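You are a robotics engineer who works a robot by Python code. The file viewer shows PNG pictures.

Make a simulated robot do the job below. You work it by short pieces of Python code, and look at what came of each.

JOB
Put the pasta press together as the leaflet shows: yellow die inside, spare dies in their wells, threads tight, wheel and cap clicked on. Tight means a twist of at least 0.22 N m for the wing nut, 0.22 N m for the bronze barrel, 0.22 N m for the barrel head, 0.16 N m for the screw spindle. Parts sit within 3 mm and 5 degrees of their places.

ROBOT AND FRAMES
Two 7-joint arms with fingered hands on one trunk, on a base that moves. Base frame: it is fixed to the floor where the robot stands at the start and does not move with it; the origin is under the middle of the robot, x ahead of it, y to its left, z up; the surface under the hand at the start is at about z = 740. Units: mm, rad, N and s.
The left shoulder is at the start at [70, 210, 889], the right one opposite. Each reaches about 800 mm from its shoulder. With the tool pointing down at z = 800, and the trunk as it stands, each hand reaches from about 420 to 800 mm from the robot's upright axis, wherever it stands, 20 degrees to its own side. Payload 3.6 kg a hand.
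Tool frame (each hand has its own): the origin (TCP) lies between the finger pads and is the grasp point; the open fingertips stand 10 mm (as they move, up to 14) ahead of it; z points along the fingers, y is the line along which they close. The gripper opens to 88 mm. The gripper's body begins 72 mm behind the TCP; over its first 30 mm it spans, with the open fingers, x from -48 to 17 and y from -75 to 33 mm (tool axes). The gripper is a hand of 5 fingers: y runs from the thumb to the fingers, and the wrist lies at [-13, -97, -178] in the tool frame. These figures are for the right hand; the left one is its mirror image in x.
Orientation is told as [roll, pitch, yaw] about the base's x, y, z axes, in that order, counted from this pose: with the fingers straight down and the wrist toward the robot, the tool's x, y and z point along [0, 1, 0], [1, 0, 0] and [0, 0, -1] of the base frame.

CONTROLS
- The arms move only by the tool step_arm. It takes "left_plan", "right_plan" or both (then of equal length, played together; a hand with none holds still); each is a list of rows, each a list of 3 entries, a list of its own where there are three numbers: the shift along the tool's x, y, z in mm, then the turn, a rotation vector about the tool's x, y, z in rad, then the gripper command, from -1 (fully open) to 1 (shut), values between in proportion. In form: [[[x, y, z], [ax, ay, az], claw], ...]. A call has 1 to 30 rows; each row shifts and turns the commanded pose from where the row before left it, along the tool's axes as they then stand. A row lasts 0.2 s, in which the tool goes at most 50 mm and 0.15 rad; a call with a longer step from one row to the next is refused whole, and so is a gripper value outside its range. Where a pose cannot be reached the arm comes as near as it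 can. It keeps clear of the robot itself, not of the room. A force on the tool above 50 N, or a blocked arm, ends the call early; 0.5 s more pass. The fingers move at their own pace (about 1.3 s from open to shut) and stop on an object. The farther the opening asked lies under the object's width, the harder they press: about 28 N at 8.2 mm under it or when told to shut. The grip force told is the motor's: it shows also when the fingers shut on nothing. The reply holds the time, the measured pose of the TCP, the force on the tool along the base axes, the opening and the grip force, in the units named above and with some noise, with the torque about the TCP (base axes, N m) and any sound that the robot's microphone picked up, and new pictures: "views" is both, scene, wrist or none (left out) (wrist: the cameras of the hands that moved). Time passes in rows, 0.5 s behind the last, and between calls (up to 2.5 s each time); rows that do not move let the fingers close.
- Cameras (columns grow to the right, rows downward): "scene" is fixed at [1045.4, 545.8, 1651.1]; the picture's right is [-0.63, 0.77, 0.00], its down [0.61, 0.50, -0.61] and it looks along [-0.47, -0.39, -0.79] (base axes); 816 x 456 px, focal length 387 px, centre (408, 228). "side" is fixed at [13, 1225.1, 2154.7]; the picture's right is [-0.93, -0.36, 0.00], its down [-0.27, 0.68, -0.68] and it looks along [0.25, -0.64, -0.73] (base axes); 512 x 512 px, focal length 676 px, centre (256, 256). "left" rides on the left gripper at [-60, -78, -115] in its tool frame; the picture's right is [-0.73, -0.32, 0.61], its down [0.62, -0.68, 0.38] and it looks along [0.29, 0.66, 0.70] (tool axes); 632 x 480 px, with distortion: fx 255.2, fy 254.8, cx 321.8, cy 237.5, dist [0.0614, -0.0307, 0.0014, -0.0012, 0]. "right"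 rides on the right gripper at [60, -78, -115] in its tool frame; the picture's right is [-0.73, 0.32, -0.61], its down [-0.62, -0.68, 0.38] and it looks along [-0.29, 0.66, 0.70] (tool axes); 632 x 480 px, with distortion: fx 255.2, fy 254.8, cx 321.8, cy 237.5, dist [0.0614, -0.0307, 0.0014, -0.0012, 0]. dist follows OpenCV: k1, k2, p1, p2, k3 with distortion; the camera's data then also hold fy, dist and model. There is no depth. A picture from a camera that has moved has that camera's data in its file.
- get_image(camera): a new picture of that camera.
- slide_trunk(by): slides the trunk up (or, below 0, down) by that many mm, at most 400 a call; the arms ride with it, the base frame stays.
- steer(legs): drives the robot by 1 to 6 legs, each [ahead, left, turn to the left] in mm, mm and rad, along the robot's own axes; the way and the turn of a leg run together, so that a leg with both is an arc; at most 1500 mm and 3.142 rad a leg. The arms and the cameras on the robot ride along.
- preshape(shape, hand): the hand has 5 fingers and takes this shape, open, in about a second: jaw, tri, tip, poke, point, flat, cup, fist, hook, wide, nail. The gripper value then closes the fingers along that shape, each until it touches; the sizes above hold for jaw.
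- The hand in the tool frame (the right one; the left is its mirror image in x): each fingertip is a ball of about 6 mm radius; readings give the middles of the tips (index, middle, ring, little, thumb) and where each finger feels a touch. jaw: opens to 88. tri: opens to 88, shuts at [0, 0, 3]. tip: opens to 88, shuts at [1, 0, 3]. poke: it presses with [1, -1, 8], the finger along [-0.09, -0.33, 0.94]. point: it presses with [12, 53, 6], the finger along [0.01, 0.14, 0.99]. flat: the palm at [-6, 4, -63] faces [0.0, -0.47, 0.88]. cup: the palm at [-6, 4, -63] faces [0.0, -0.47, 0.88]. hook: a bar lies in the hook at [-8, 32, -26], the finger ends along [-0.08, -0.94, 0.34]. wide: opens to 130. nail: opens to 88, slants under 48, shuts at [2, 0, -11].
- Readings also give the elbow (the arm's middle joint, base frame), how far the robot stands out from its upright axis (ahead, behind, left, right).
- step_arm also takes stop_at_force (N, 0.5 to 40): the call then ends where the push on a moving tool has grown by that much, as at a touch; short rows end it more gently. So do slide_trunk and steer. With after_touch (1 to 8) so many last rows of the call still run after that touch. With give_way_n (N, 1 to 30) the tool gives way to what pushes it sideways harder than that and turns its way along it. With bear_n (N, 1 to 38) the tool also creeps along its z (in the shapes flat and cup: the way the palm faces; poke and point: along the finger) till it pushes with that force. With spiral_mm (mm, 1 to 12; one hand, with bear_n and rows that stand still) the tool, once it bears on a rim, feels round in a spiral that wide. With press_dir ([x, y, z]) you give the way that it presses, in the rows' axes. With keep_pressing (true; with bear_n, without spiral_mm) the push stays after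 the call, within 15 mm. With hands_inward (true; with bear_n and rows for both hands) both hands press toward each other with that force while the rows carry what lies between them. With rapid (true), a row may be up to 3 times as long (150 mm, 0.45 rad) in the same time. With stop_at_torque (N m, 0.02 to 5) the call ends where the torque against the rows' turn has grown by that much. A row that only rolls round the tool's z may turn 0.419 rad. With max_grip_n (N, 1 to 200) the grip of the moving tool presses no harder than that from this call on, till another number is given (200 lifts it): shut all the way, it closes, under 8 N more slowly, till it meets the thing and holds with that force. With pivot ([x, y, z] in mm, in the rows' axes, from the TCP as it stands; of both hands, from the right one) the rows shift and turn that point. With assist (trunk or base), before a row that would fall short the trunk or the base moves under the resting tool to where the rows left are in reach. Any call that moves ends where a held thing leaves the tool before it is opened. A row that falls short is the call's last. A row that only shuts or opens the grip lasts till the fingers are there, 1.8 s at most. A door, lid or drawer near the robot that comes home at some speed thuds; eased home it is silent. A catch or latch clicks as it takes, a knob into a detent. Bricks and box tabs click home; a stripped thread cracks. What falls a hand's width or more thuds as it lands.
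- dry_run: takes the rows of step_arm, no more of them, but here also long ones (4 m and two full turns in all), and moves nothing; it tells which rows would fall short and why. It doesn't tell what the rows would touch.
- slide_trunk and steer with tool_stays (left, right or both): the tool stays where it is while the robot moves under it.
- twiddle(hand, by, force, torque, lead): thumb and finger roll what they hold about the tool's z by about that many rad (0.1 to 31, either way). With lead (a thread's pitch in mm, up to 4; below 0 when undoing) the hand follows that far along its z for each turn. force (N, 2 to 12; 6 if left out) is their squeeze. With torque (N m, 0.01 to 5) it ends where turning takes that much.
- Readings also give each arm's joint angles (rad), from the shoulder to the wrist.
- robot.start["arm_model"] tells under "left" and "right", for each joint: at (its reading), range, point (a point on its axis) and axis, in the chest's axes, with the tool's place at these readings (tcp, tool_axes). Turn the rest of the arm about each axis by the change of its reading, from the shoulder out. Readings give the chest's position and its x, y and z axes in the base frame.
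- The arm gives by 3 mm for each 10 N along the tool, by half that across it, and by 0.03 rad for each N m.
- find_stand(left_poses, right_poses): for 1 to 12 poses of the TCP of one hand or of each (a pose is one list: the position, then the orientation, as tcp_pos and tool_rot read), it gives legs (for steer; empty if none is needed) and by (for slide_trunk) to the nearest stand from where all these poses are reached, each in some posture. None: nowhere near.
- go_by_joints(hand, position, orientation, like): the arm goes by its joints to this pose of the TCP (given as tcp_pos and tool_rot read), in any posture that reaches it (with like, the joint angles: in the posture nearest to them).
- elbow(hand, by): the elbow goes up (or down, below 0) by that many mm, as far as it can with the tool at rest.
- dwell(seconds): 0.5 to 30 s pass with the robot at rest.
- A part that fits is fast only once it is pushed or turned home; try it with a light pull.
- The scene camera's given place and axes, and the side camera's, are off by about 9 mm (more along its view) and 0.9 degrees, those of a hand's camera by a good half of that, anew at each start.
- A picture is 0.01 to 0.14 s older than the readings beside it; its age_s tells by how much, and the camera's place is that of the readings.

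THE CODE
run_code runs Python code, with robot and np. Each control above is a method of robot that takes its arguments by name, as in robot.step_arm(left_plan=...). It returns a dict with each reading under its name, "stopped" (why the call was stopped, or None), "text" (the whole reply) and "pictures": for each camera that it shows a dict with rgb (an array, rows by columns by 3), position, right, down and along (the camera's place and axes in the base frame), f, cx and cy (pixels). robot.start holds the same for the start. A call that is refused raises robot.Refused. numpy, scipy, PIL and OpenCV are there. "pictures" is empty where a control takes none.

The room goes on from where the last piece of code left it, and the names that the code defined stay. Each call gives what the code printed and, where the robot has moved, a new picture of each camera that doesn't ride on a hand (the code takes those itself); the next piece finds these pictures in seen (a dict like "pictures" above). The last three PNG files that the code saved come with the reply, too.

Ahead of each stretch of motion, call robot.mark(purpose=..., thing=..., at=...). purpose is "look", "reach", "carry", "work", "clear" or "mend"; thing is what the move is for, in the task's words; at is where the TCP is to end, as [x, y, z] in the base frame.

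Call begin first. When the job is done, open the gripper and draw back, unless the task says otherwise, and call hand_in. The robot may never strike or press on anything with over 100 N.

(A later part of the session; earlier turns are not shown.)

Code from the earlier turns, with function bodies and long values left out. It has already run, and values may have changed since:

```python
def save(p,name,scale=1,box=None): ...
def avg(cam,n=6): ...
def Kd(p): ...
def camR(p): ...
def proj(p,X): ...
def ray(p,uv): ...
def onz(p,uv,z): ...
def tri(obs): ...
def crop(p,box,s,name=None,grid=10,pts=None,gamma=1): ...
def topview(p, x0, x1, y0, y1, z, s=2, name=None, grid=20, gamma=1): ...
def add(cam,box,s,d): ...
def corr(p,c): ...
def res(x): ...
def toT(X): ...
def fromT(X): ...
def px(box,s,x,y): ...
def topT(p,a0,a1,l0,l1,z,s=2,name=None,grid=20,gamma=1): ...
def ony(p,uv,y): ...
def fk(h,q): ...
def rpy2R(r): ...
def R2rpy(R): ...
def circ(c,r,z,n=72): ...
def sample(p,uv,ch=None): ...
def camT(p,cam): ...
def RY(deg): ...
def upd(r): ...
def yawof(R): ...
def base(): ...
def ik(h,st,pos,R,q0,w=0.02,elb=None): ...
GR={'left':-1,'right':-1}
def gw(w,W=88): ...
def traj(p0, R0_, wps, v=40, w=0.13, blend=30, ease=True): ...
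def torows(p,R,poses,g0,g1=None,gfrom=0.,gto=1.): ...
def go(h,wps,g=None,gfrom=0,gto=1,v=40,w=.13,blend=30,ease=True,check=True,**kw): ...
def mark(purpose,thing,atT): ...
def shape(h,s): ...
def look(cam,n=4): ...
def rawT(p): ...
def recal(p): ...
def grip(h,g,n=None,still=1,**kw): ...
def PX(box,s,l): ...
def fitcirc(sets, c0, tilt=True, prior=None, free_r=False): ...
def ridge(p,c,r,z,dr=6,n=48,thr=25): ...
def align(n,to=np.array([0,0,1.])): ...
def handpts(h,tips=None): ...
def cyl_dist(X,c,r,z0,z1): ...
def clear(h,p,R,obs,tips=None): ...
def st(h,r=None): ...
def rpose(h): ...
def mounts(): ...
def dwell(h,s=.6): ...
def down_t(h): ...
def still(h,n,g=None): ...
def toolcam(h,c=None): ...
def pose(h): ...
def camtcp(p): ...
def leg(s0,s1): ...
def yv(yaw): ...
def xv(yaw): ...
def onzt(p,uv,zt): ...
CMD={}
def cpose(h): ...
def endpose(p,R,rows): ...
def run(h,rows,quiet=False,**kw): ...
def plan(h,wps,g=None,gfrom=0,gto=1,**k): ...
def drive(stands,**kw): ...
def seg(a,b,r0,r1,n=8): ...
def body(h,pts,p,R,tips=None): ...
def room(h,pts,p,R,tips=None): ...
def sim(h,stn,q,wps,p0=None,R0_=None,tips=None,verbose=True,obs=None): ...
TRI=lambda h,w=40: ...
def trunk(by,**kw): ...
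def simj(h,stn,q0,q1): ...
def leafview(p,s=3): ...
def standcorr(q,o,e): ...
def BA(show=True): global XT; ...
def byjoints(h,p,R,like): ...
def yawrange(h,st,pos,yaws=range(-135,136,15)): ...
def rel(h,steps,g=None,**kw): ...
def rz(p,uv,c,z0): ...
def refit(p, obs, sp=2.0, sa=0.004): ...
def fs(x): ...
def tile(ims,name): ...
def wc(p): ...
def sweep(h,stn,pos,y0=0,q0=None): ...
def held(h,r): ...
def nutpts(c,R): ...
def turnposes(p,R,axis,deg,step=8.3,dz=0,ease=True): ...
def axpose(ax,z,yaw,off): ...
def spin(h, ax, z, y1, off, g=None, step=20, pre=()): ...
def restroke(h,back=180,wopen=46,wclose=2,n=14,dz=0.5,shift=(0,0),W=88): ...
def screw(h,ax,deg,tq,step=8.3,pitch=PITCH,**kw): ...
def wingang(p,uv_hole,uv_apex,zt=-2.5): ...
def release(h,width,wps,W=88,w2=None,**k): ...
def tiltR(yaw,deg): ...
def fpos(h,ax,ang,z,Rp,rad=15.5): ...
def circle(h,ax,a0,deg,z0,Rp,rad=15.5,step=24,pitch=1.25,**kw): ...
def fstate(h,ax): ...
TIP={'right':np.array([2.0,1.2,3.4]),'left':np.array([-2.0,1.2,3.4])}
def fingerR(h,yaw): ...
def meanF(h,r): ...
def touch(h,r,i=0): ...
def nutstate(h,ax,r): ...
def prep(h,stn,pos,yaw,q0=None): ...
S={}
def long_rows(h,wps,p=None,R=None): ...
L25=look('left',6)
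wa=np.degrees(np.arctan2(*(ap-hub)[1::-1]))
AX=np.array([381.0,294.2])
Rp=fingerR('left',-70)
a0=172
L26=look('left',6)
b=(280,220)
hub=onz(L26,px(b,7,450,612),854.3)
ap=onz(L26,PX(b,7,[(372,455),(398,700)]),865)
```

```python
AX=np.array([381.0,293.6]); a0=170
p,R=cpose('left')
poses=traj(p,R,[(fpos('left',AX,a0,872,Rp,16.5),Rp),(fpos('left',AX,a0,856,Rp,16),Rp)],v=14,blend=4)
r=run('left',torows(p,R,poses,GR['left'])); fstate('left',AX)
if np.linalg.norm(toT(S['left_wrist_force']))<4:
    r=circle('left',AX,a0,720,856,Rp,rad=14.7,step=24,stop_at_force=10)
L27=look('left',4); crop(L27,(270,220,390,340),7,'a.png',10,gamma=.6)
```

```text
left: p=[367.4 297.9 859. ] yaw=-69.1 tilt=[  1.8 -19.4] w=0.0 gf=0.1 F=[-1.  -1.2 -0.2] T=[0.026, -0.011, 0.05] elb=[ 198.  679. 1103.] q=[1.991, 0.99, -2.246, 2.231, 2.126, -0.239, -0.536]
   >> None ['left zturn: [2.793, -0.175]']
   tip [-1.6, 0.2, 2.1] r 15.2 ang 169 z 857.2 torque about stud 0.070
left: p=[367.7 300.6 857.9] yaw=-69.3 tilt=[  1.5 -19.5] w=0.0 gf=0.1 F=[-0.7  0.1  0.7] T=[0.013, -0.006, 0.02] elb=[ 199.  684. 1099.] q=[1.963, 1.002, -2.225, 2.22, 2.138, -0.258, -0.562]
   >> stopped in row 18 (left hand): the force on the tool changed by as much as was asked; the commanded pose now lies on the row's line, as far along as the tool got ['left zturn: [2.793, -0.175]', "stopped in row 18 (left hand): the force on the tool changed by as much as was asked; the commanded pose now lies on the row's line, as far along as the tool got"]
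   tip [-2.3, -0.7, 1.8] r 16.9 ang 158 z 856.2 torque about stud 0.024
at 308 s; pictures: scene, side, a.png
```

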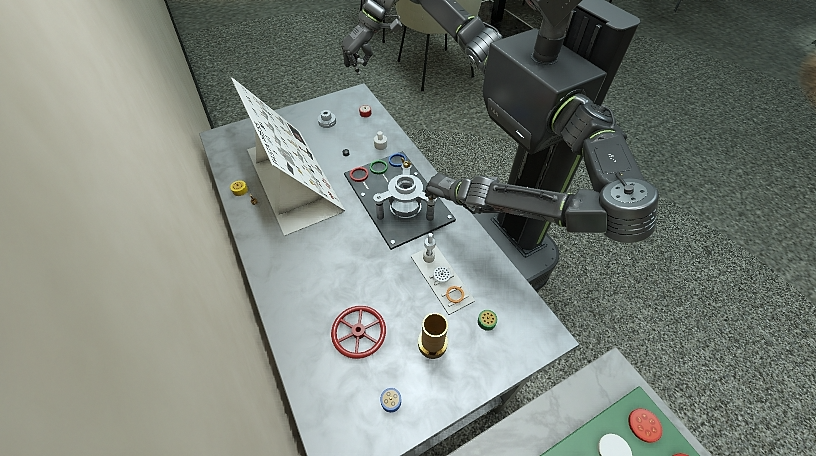

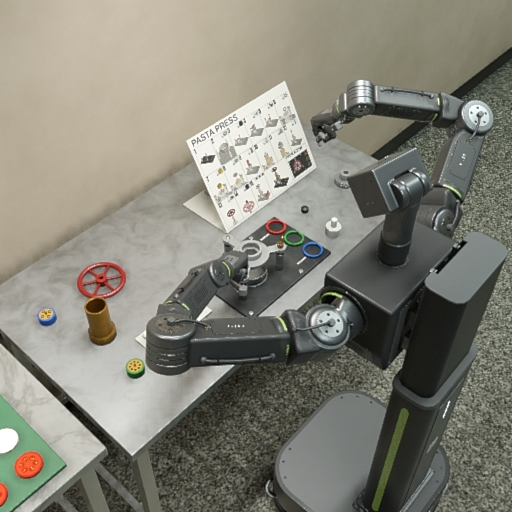

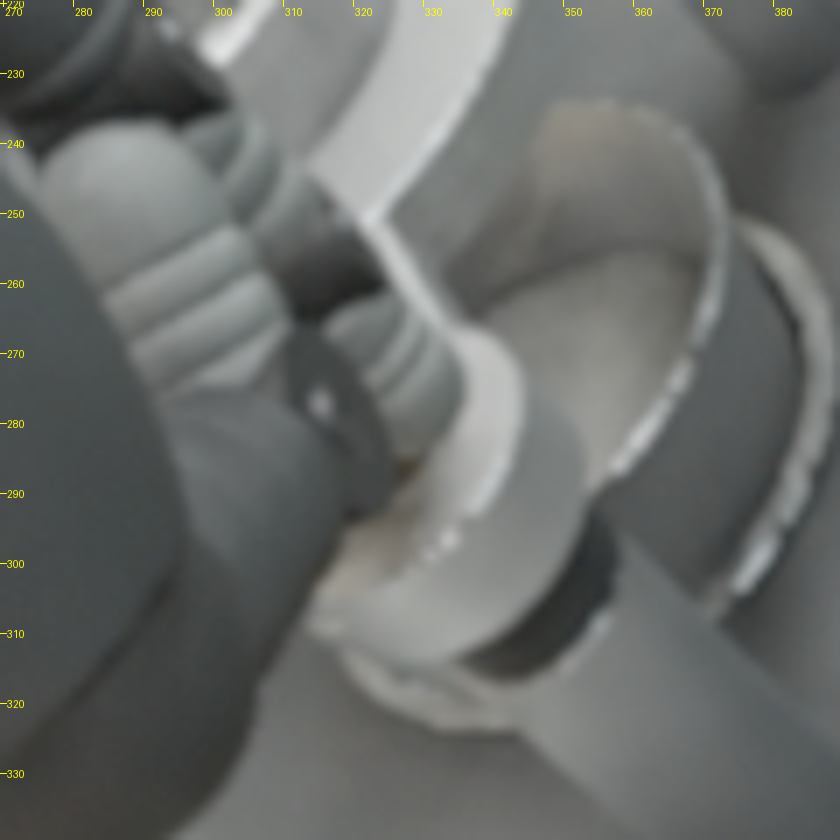

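```python
print(r['text'])
pS=look('scene',10); pD=look('side',10)
u=proj(pS,np.r_[AX,852])[0].astype(int); v=proj(pD,np.r_[AX,852])[0].astype(int)
P=np.vstack([circ(AX,8.8,853,12),circ(AX,15,838,16)])
tile([crop(pS,(u[0]-16,u[1]-18,u[0]+16,u[1]+16),16,None,5,proj(pS,P),gamma=.7),crop(pD,(v[0]-16,v[1]-18,v[0]+16,v[1]+16),16,None,5,proj(pD,P),gamma=.7)],'b.png')
cp,_=fitcirc([(L27,PX((270,220),7,[(470,325),(510,350),(524,400),(512,465),(480,512),(430,557),(380,590)]),15,0)],[*AX,838],tilt=False,prior=.3)
```

```text
t: 308.2
left_tcp_pos: [451.6, 145.0, 857.5]
left_tool_rot: [-0.096, -0.334, -1.585]
left_wrist_force: [-0.6, 0.3, 0.7]
left_ft_torque: [0.01, -0.01, 0.02]
left_gripper_width: 0.0
left_grasp_force: 0.1
left_shape: poke
left_fingertips: [[-2.3, -0.7, 1.8], [7.4, -2.8, -39.2], [20.7, -6.0, -46.2], [32.2, -6.8, -52.0], [-5.3, -3.0, -34.7]]
left_joint angles: [1.963, 1.002, -2.225, 2.22, 2.138, -0.258, -0.562]
left_elbow: [435.2, 563.3, 1098.7]
right_tcp_pos: [373.9, -207.6, 1051.3]
right_tool_rot: [-0.004, 0.004, -0.368]
right_wrist_force: [0.0, -1.0, 0.6]
right_ft_torque: [0.01, -0.03, 0.01]
right_gripper_width: 0.1
right_grasp_force: 0.0
right_shape: poke
right_fingertips: [[1.3, 0.4, 2.7], [-6.5, -2.6, -39.8], [-20.9, -5.6, -47.1], [-31.0, -8.3, -51.6], [6.5, -2.7, -34.5]]
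right_joint angles: [2.648, 1.208, -2.155, 2.091, 1.604, -1.356, 0.848]
right_elbow: [15.9, -291.0, 1155.3]
left joints allow a turn about the tool's z of: [2.793, -0.175]
trunk travel left (down, up): [-582.0, 358.0]
robot x, y, heading: [51.3, 218.4, -0.349]
stands out: [489.0, 267.0, 529.0, 562.0]
chest position: [49.1, 218.2, 1045.9]
chest axes: [[0.9393, -0.343, -0.0021], [0.343, 0.9393, 0.0005], [0.0018, -0.0012, 1.0]]
stopped in row 18 (left hand): the force on the tool changed by as much as was asked; the commanded pose now lies on the row's line, as far along as the tool got
centre [382.01 289.72 838.03] tilt deg [-0.  0.] dr [0.] rms 0.21
at 308 s; pictures: b.png
```

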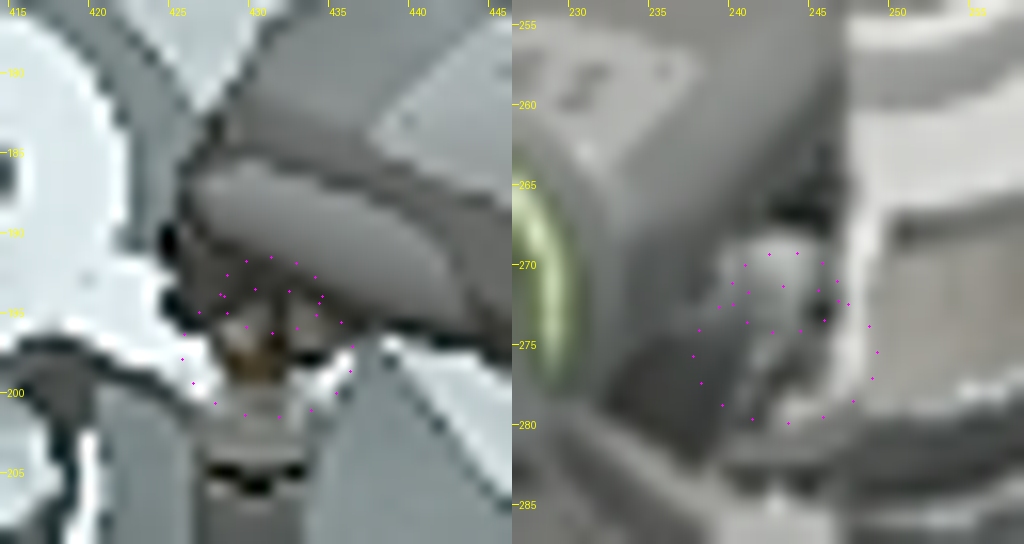

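```python
AX=np.array([381.4,292.8])
p,R=pose('left'); t=p+R@np.array(S['left_fingertips'][0]); d=t[:2]-AX; ang=np.degrees(np.arctan2(d[1],d[0])); rad=np.linalg.norm(d); print(ang,rad)
for k in range(5):
    p,R=cpose('left'); d=2.2*yv(ang-90)+.4*(14.8-rad)*yv(ang)
    r=run('left',torows(p,R,[(p+np.r_[d,-.4],R)],GR['left'])+still('left',2),quiet=True)
    tq,tq2,ang,rad,F=nutstate('left',AX,r)
    if (tq+tq2)/2>.27 or np.linalg.norm(F)>24 or r['stopped']: break
L27=look('left',4); crop(L27,(270,220,390,340),7,'a.png',10,gamma=.6)
```

```text
156.21141729563055 17.584581273898817
tcp [368.8 300.9 857.6] tip [-1.7, 0.4, 2.9] touch None r 15.3 ang 156 F [-0.1 -0.1  0.4] torque -0.027 / 0.000 
tcp [370.9 303.6 857.1] tip [-2.4, 0.6, 2.8] touch [2.2, 5.2, 3.3] r 15.1 ang 145 F [-0.8 -0.1  0.3] torque 0.010 / 0.005 
tcp [370.7 305.2 856.1] tip [-1.3, 0.7, 1.9] touch [3.0, 2.4, 0.0] r 15.8 ang 137 F [-2.  -1.7  1.2] torque 0.033 / 0.034 
tcp [372.3 305.1 857.1] tip [-1.3, 0.7, 1.9] touch [3.2, 2.1, -1.3] r 14.6 ang 134 F [-2.1 -2.  -0.3] torque 0.034 / 0.036 
tcp [373.2 308.  855.6] tip [-2.5, 0.8, 1.6] touch [2.5, 4.1, -5.5] r 16.7 ang 128 F [-3.  -1.9  0.5] torque 0.061 / 0.052
at 312 s; pictures: scene, side, a.png
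```

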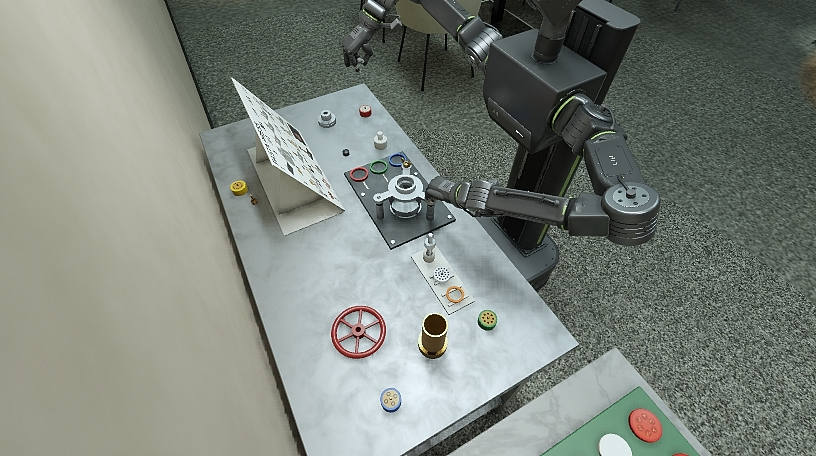

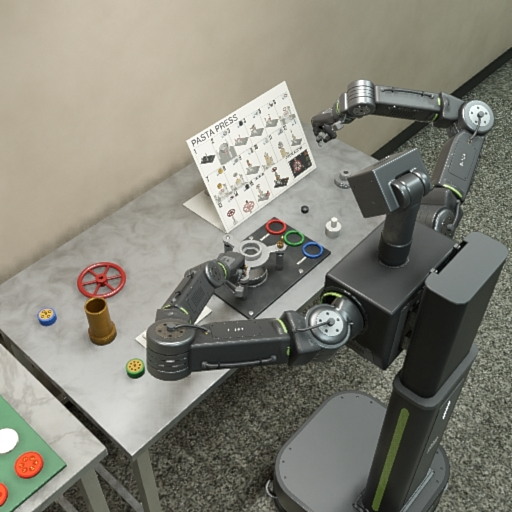

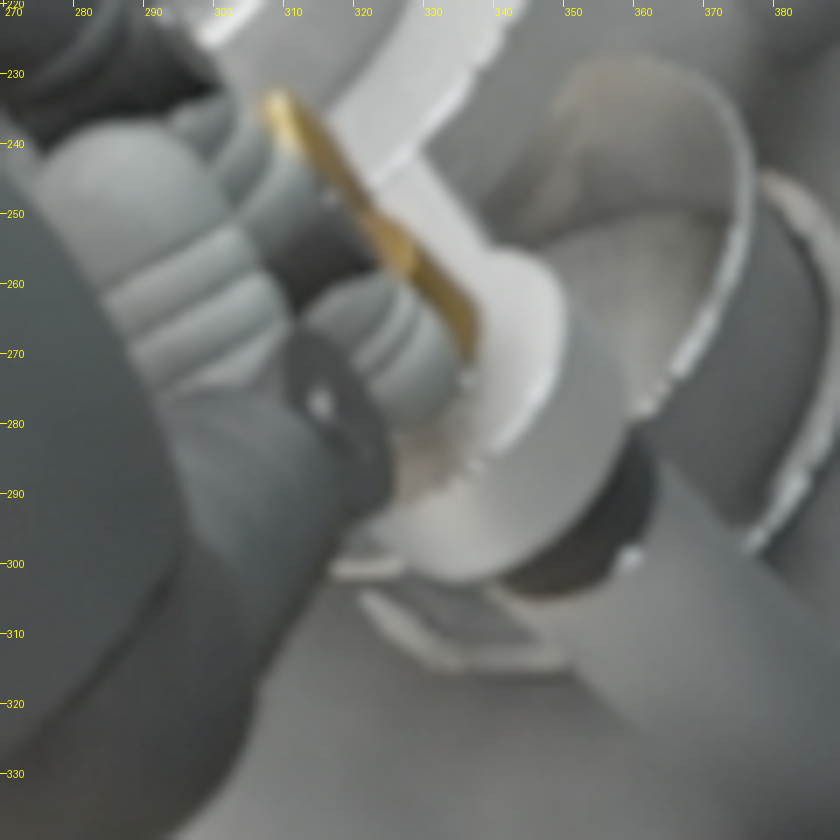

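```python
AX=np.array([381.6,292.3])
r=circle('left',AX,122,450,854,Rp,rad=15,step=15,stop_at_force=12)
L27=look('left',4); crop(L27,(270,220,390,340),7,'a.png',10,gamma=.6)
```

```text
left: p=[397.8 303.9 854.2] yaw=-69.1 tilt=[  1.7 -19.4] w=0.0 gf=0.0 F=[-1.3  2.5  0.6] T=[0.007, -0.019, -0.01] elb=[ 209.  676. 1087.] q=[1.855, 0.986, -2.107, 2.105, 2.218, -0.332, -0.665]
   >> None ['left_touch: [[-4.7, 5.9, 2.3], -, -, -, -]', 'left zturn: [2.618, -0.175]']
   tip [-1.3, -1.6, 1.5] r 18.8 ang 40 z 852.3 torque about stud 0.045
at 319 s; pictures: scene, side, a.png
```

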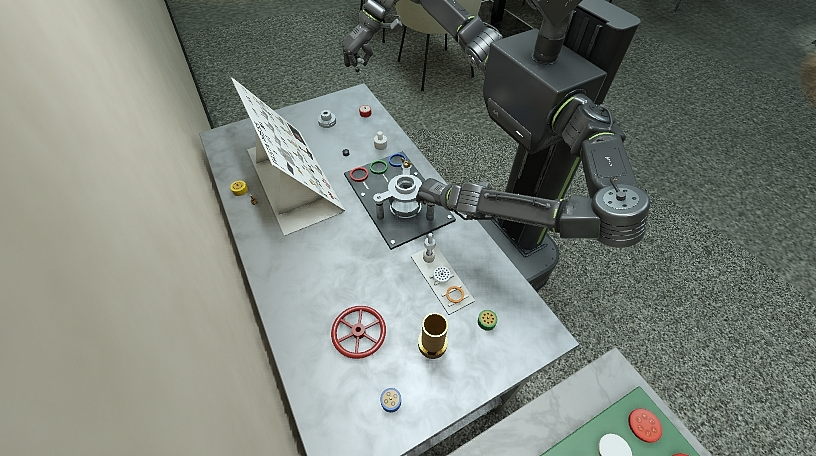

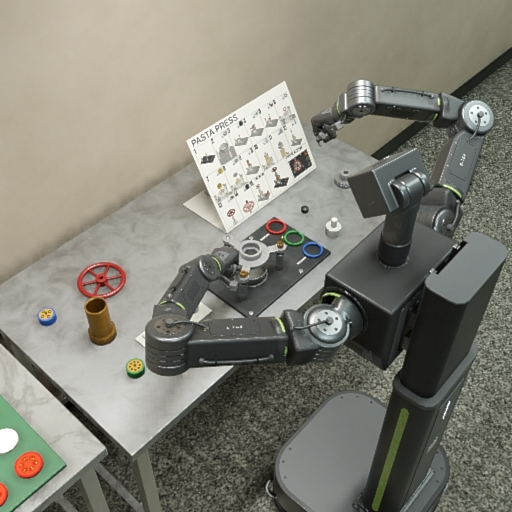

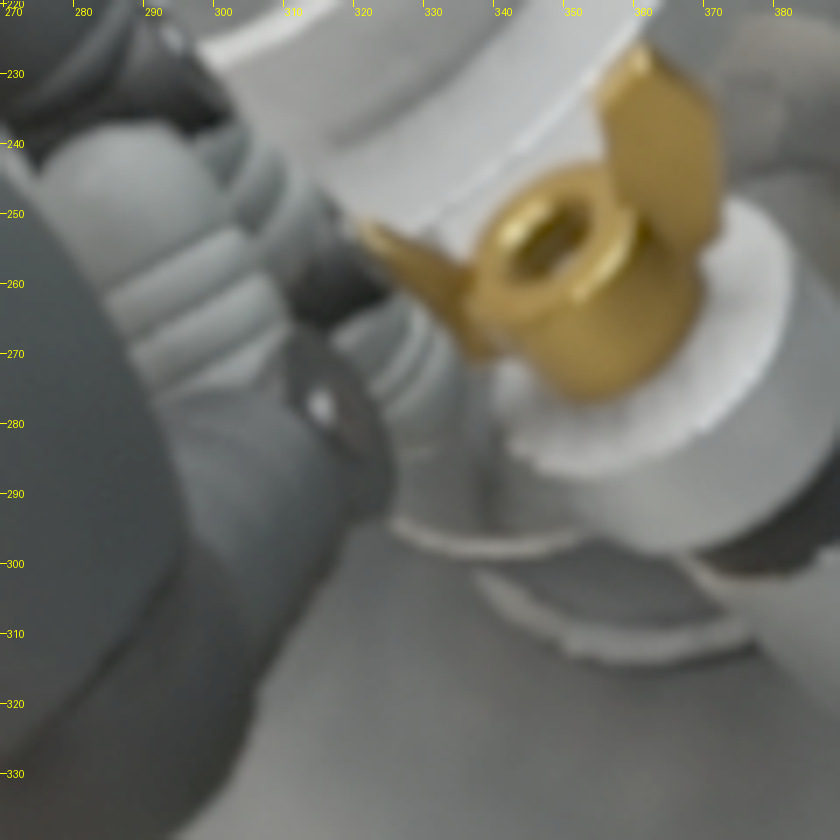

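```python
b=(270,220)
cp,_=fitcirc([(L27,PX(b,7,[(725,197),(770,215),(792,265),(785,330),(750,385),(700,432),(640,465),(580,476),(535,468),(508,440)]),15,0)],[*AX,839],tilt=False,prior=3)
hubuv=px(b,7,552,243)
for z in (850,852,854,856): print(z,onz(L27,hubuv,z))
print(rz(L27,PX(b,7,[(700,295),(680,345),(640,385),(595,402),(560,390)]),cp,840))
print(camtcp(L27)[0],pose('left')[0],cpose('left')[0])
hub=onz(L27,hubuv,852.5); ap=onz(L27,PX(b,7,[(372,232),(640,58)]),863.2); print(ap,ap.mean(0),np.degrees(np.arctan2(*(ap[0]-ap[1])[1::-1])))
```

```text
centre [382.44 290.99 837.71] tilt deg [-0. -0.] dr [0.] rms 0.11
850 [383.21 290.68 850.  ]
852 [381.61 293.06 852.  ]
854 [380.01 295.45 854.  ]
856 [378.41 297.83 856.  ]
(array([  8.6, 840.1]), np.float64(0.91))
[398.03 303.51 854.01] [397.75 303.9  854.16] [396.32 303.35 854.79]
[[391.1  297.04 863.2 ]
 [366.39 289.73 863.2 ]] [378.75 293.39 863.2 ] 16.474149661394087
at 319 s; pictures: none, as the robot has not moved
```

```python
AX=np.array([382.1,291.0]); TIP['left']=np.array([-1.7,0,2.2])
CMD.pop('left',None)
r=circle('left',AX,50,420,851.5,Rp,rad=14.8,step=14,stop_at_force=12)
nutstate('left',AX,r)
L27=look('left',4); crop(L27,(270,220,390,340),7,'a.png',10,gamma=.6)
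```

```text
left: p=[365.5 289.  853.5] yaw=-69.1 tilt=[  1.6 -19.4] w=0.0 gf=0.1 F=[-3.6  1.9  0.5] T=[-0.004, -0.045, -0.01] elb=[ 211.  673. 1112.] q=[1.998, 0.939, -2.29, 2.231, 2.126, -0.178, -0.527]
   >> stopped in row 18 (left hand): the force on the tool changed by as much as was asked; the commanded pose now lies on the row's line, as far along as the tool got ['left_touch: [[-1.3, -3.9, -4.1], -, -, -, -]', 'left zturn: [2.967, -0.175]', "stopped in row 18 (left hand): the force on the tool changed by as much as was asked; the commanded pose now lies on the row's line, as far along as the tool got"]
   tip [-2.9, -6.9, 0.2] r 21.9 ang 172 z 851.3 torque about stud -0.049
tcp [365.5 289.  853.5] tip [-2.9, -6.9, 0.2] touch [-1.3, -3.9, -4.1] r 21.9 ang 172 F [-3.6  1.9  0.5] torque -0.049 / -0.028 stopped in row 18 (left hand): the force on the tool changed by as much as was asked; the commanded pose now lies on the row's line, as far along as the tool got
at 323 s; pictures: scene, side, a.png
```

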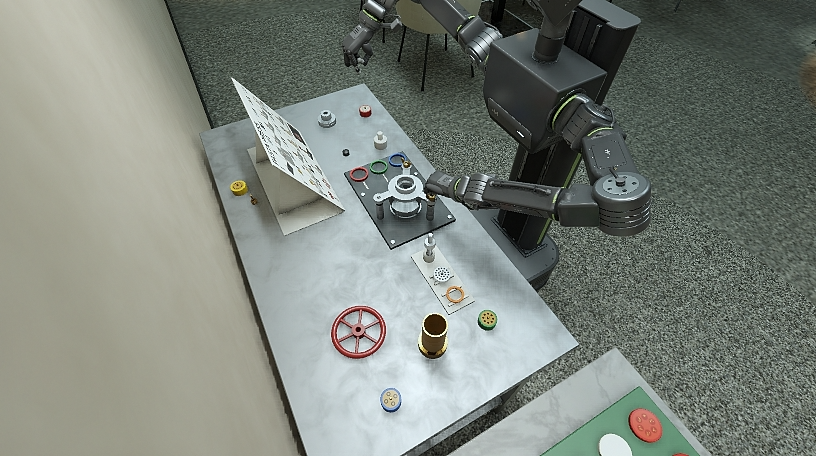

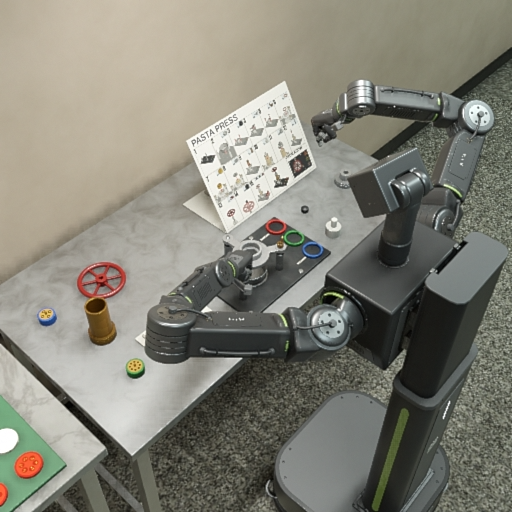

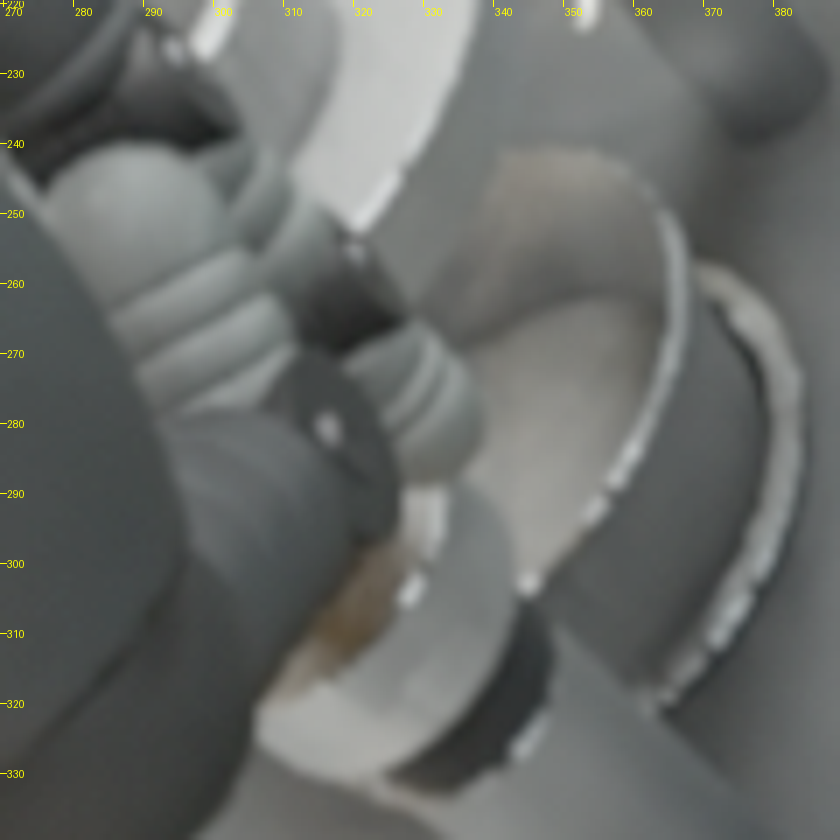

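```python
Rp=fingerR('left',-90); p,R=cpose('left')
mark('work','wing nut',fpos('left',AX,45,853,Rp,15))
r=go('left',[(p+[-3,4,3],R),(p+[-3,4,26],R),(fpos('left',AX,50,878,Rp,16),Rp)],v=14,w=.14,blend=8)
fstate('left',AX)
L28=look('left',6); crop(L28,(290,230,410,350),8,'a.png',10,proj(L28,circ(AX,15,837.7,24)),gamma=.6)
```

```text
left: p=[395.5 302.6 880.1] yaw=-89.1 tilt=[ -5.2 -19. ] w=0.0 gf=0.1 F=[ 0.9 -0.7 -0.5] T=[-0.017, 0.015, -0.02] elb=[ 228.  668. 1066.] q=[1.688, 0.934, -1.82, 1.904, 2.482, -0.77, -1.063]
   >> None ['left zturn: [1.047, -0.698]']
   tip [-2.6, -2.6, 0.9] r 17.5 ang 52 z 878.6 torque about stud -0.040
at 325 s; pictures: scene, side, a.png
```

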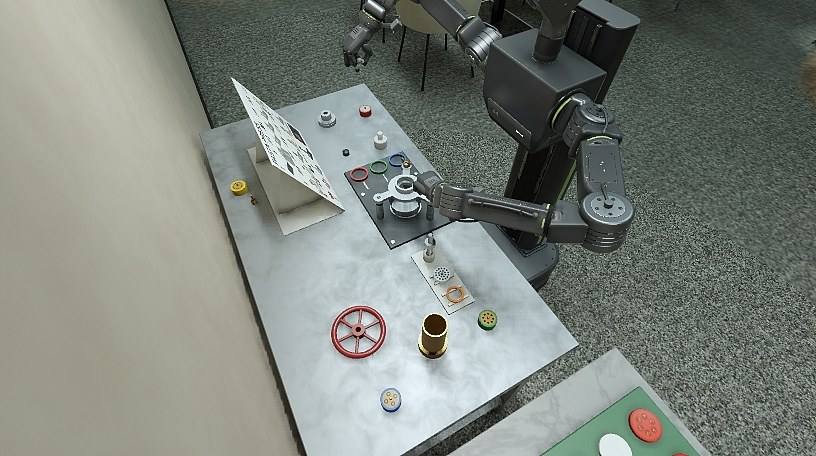

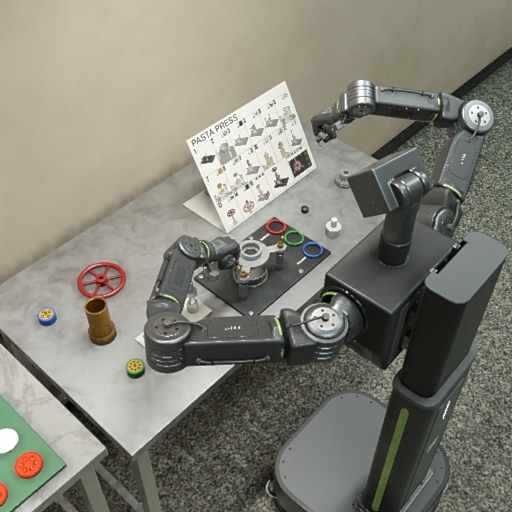

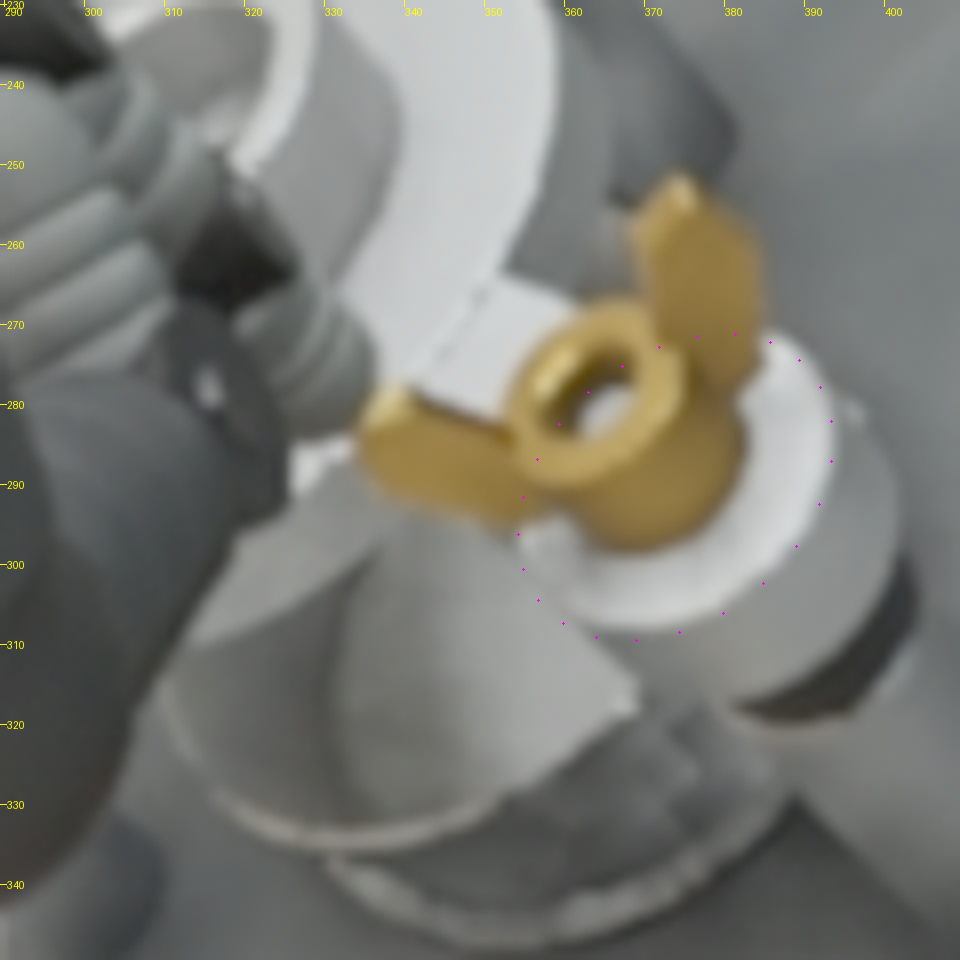

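```python
b=(290,230)
cp,_=fitcirc([(L28,PX(b,8,[(770,328),(810,355),(833,410),(828,480),(798,545),(745,598),(680,625),(625,628),(570,610),(530,565)]),15,0)],[*AX,838],tilt=False,prior=3)
hubuv=px(b,8,597,392)
for z in (849,850,851,852): print(z,onz(L28,hubuv,z))
print(rz(L28,PX(b,8,[(745,430),(735,480),(700,528),(645,553),(600,545)]),cp,840))
print(camtcp(L28)[0],pose('left')[0],cpose('left')[0])
ap=onz(L28,PX(b,8,[(393,405),(682,190)]),860.7); print(ap,ap.mean(0),np.degrees(np.arctan2(*(ap[0]-ap[1])[1::-1])))
pc,Rc=camtcp(L28); tp=pc+Rc@np.array(S['left_fingertips'][0]); print('tip proj',(proj(L28,tp)[0]-b+.5)*8)
```

```text
centre [381.2  290.72 838.06] tilt deg [0. 0.] dr [0.] rms 0.22
849 [381.81 289.67 849.  ]
850 [381.51 290.78 850.  ]
851 [381.21 291.89 851.  ]
852 [380.91 293.01 852.  ]
(array([  8.9, 840.5]), np.float64(0.96))
[395.56 302.43 880.45] [395.53 302.6  880.08] [394.65 303.55 879.96]
[[394.75 291.09 860.7 ]
 [365.85 288.31 860.7 ]] [380.3 289.7 860.7] 5.480288950439255
tip proj [298.64 370.71]
at 325 s; pictures: none, as the robot has not moved
```

```python
AX=np.array([381.3,290.7]); wa=5.5; TIP['left']=np.array([-2.4,-2.0,1.2])
def wpos(h,u,v,z): return np.r_[AX+u*yv(wa)+v*yv(wa+90),z]-Rp@TIP[h]
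r=go('left',[(wpos('left',12,12,868),Rp),(wpos('left',12,11.5,854),Rp),(wpos('left',12.3,5,853),Rp)],v=8,blend=3)
tq,tq2,ang,rad,F=nutstate('left',AX,r)
def tighten(h,n=8,target=.275,stepmm=2.,R_=14.5):
    global ang,rad
    for k in range(n):
        p,R=cpose(h); d=stepmm*yv(ang-30-90)+.4*(R_-rad)*yv(ang)
        r=run(h,torows(p,R,[(p+np.r_[d,0],R)],GR[h])+still(h,2),quiet=True)
        tq,tq2,ang,rad,F=nutstate(h,AX,r)
        if (tq+tq2)/2>target or np.linalg.norm(F)>26 or r['stopped'] or rad>17.5: break
tighten('left',5)
L29=look('left',4); crop(L29,(280,210,400,330),7,'a.png',10,gamma=.6)
```

```text
left: p=[396.8 295.5 854.3] yaw=-89.0 tilt=[ -5.2 -19. ] w=0.0 gf=0.1 F=[-1.2  3.4  1.1] T=[-0.004, 0.009, -0.04] elb=[ 230.  658. 1057.] q=[1.66, 0.899, -1.859, 1.887, 2.487, -0.721, -1.11]
   >> None ['left_touch: [[-6.2, 0.9, 2.3], -, -, -, -]', 'left zturn: [1.222, -0.698]']
tcp [396.8 295.5 854.3] tip [-3.4, -3.8, 1.2] touch [-6.2, 0.9, 2.3] r 14.4 ang 34 F [-1.2  3.4  1.1] torque 0.018 / 0.035 
tcp [396.5 292.5 853.4] tip [-1.5, 4.4, 4.1] touch [-3.7, 10.3, 2.9] r 13.9 ang -15 F [0.4 2.9 0.1] torque 0.053 / 0.036 
tcp [395.7 290.7 853.8] tip [-1.4, 2.4, 3.2] touch [-5.9, 1.7, 3.0] r 13.2 ang -15 F [ 1.2  0.9 -0.2] torque 0.062 / 0.010 
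tcp [395.4 289.2 854.4] tip [-1.5, 1.5, 3.6] touch [-5.0, 3.9, 3.0] r 13.0 ang -18 F [2.5 0.5 0.8] torque 0.050 / 0.019 
tcp [393.9 288.3 854.1] tip [-1.5, 1.5, 3.6] touch [-5.4, 2.6, 1.7] r 11.8 ang -25 F [4.1 0.8 1.3] torque 0.040 / 0.028 
tcp [393.3 287.  853.6] tip [-2.7, 2.3, 3.2] touch [-5.8, 2.6, -0.2] r 11.4 ang -37 F [3.1 2.  0.9] torque 0.015 / 0.031
at 332 s; pictures: scene, side, a.png
```

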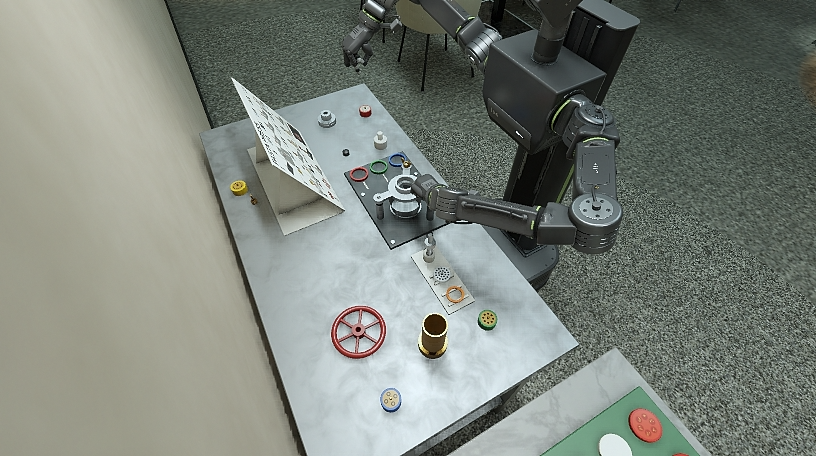

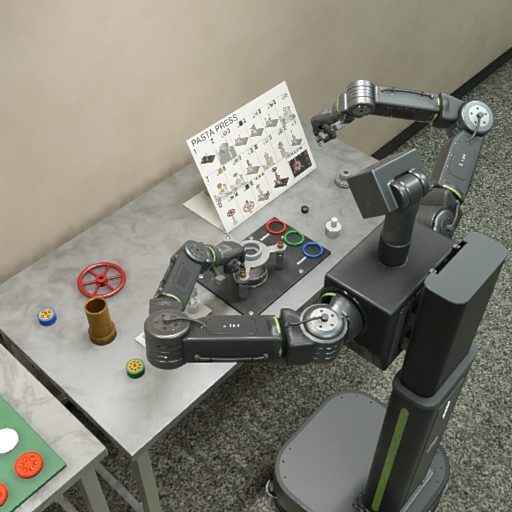

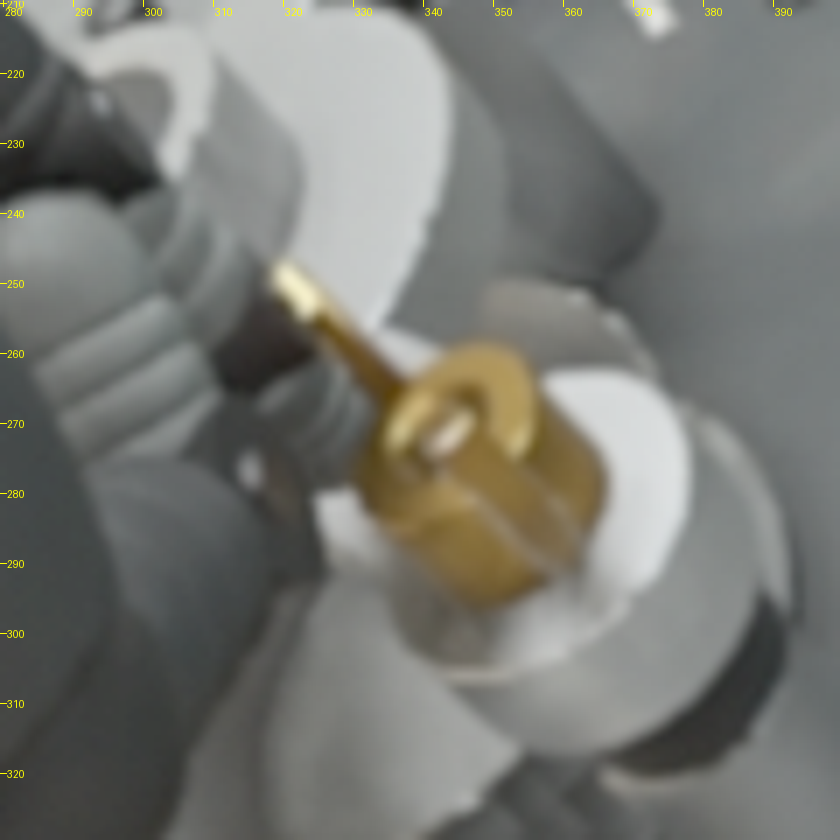

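```python
AX=np.array([380.5,292.4]); TIP['left']=np.array([-1.8,1.2,3.0])
r=circle('left',AX,-42,204,853.5,Rp,rad=14.2,step=12,stop_at_force=10)
tq,tq2,ang,rad,F=nutstate('left',AX,r)
L29=look('left',4); crop(L29,(270,210,390,330),7,'a.png',10,gamma=.6)
```

```text
left: p=[371.1 303.9 856.2] yaw=-89.1 tilt=[ -5.7 -19. ] w=0.0 gf=0.1 F=[-4.6 -1.3  1.3] T=[0.024, 0.02, -0.02] elb=[ 218.  677. 1055.] q=[1.677, 0.972, -1.88, 1.984, 2.464, -0.707, -1.089]
   >> stopped in row 17 (left hand): the force on the tool changed by as much as was asked; the commanded pose now lies on the row's line, as far along as the tool got ['left_touch: [[3.0, 4.5, 7.6], -, -, -, -]', 'left zturn: [1.92, -0.524]', "stopped in row 17 (left hand): the force on the tool changed by as much as was asked; the commanded pose now lies on the row's line, as far along as the tool got"]
   tip [-2.7, 2.3, 3.2] r 14.9 ang 146 z 854.2 torque about stud 0.045
tcp [371.1 303.9 856.2] tip [-2.7, 2.3, 3.2] touch [3.0, 4.5, 7.6] r 14.9 ang 146 F [-4.6 -1.3  1.3] torque 0.045 / 0.031 stopped in row 17 (left hand): the force on the tool changed by as much as was asked; the commanded pose now lies on the row's line, as far along as the tool got
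at 336 s; pictures: scene, side, a.png
```

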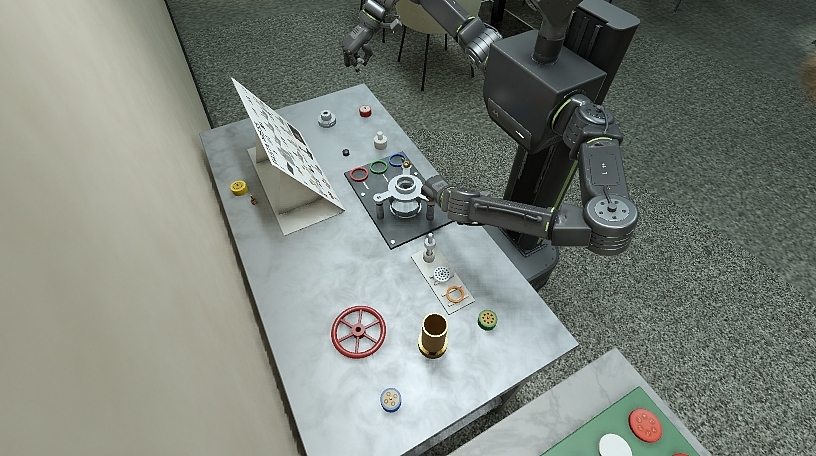

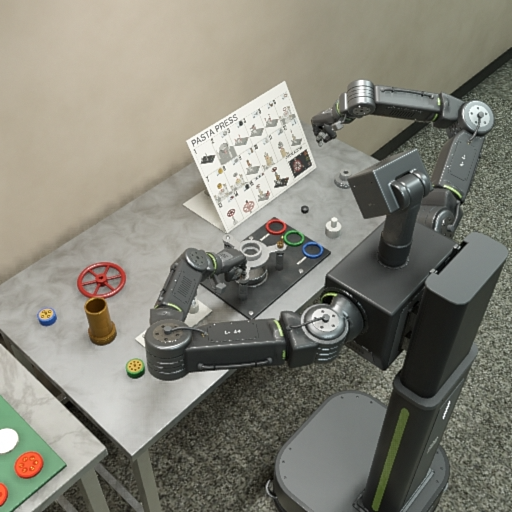

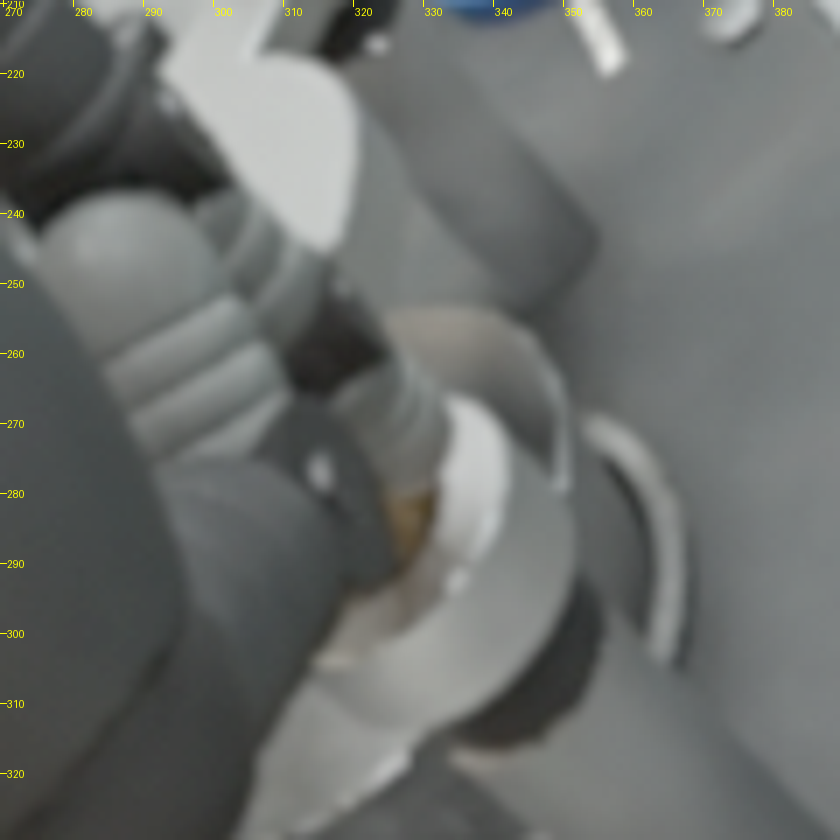

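```python
tighten('left',5,R_=14.8)
```

```text
tcp [371.2 304.2 856. ] tip [-2.7, 2.3, 3.2] touch [3.3, 5.2, 6.5] r 15.0 ang 145 F [-7.1 -1.5 -0.6] torque 0.018 / 0.043 
tcp [371.8 305.  855.8] tip [-2.7, 2.3, 3.2] touch [1.5, 4.7, 7.5] r 15.0 ang 141 F [-10.9  -1.2   1.5] torque 0.057 / 0.071 
tcp [371.6 306.1 856.2] tip [-1.4, 3.5, 3.2] touch [3.3, 7.2, 8.8] r 14.1 ang 138 F [-13.4  -2.    1.7] torque 0.081 / 0.065 
tcp [372.3 306.9 856.2] tip [-1.7, 1.6, 3.2] touch [2.4, 5.7, 8.0] r 15.8 ang 131 F [-16.3  -1.3   2.2] torque 0.096 / 0.113 
tcp [374.1 306.9 855.8] tip [-1.5, 1.2, 3.1] touch [2.6, 4.0, 6.9] r 14.9 ang 124 F [-19.8  -1.1   2.2] torque 0.135 / 0.172
at 340 s; pictures: scene, side
```

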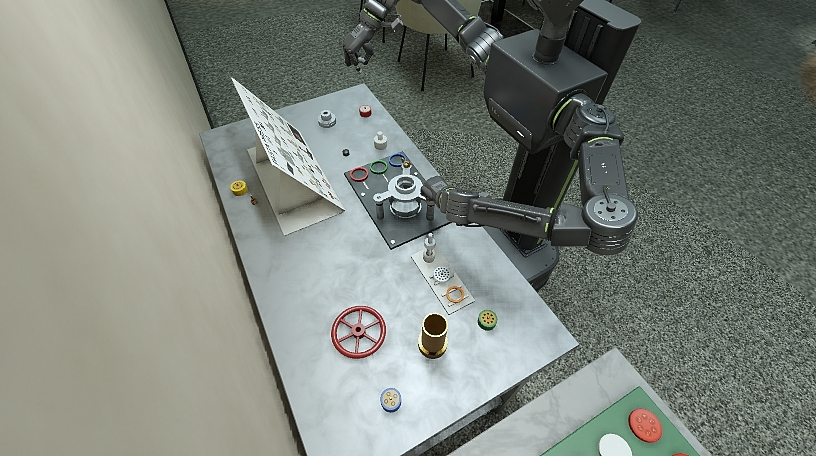

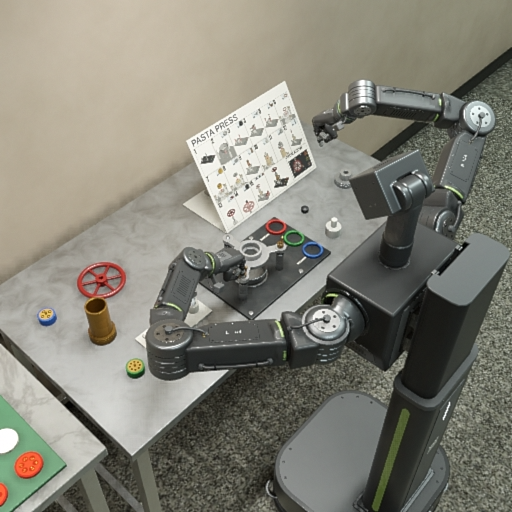

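```python
pS=look('scene',10); pD=look('side',10); L29=look('left',4)
A0=np.array([383.1,294.7])
u=proj(pS,np.r_[AX,852])[0].astype(int); v=proj(pD,np.r_[AX,852])[0].astype(int)
P=np.vstack([circ(A0,8.8,850,12),circ(A0,15,861,12)])
tile([crop(pS,(u[0]-16,u[1]-18,u[0]+16,u[1]+16),14,None,5,proj(pS,P),gamma=.7),crop(pD,(v[0]-16,v[1]-18,v[0]+16,v[1]+16),14,None,5,proj(pD,P),gamma=.7),crop(L29,(280,220,380,320),5,None,10,gamma=.6)],'b.png')
```

```text
at 340 s; pictures: b.png
```

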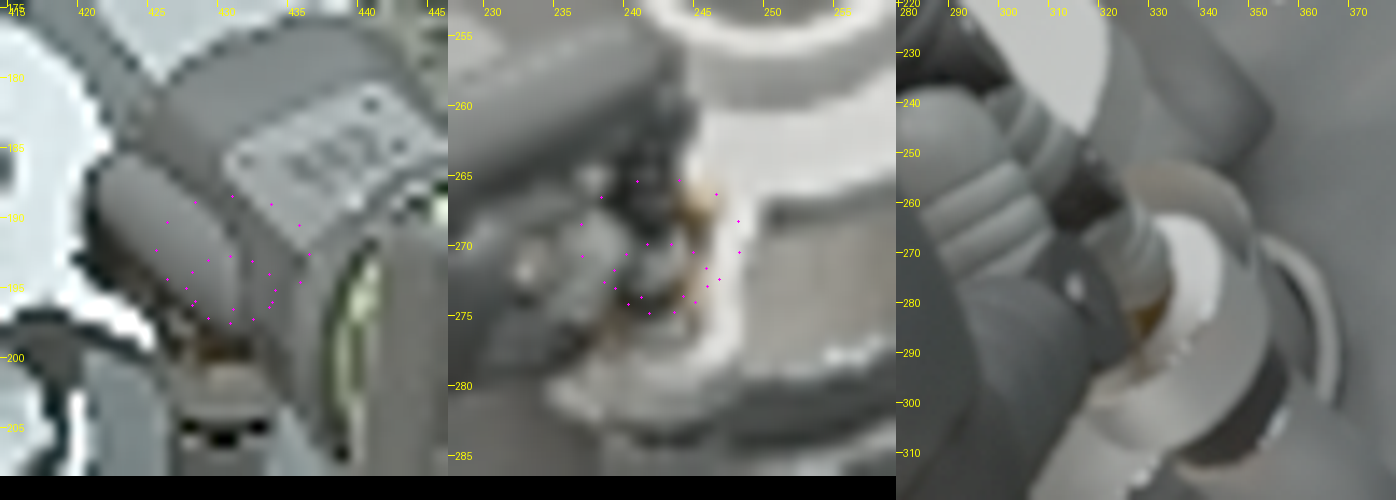

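```python
for d in ([-.6,2.2,.3],[0,1.8,.3]):
    p,R=cpose('left')
    r=run('left',torows(p,R,[(p+d,R)],GR['left'])+still('left',2),quiet=True)
    tq,tq2,ang,rad,F=nutstate('left',AX,r)
```

```text
tcp [373.9 309.  856.6] tip [-1.2, 3.6, 5.0] touch [3.0, 7.4, 8.4] r 14.2 ang 125 F [-19.3  -1.9   1.5] torque 0.173 / 0.139 
tcp [375.9 309.6 855.6] tip [-1.2, 3.6, 5.0] touch [1.7, 6.6, 1.8] r 13.7 ang 117 F [-16.5  -3.9  -0.2] torque 0.213 / 0.183
at 342 s; pictures: scene, side
```

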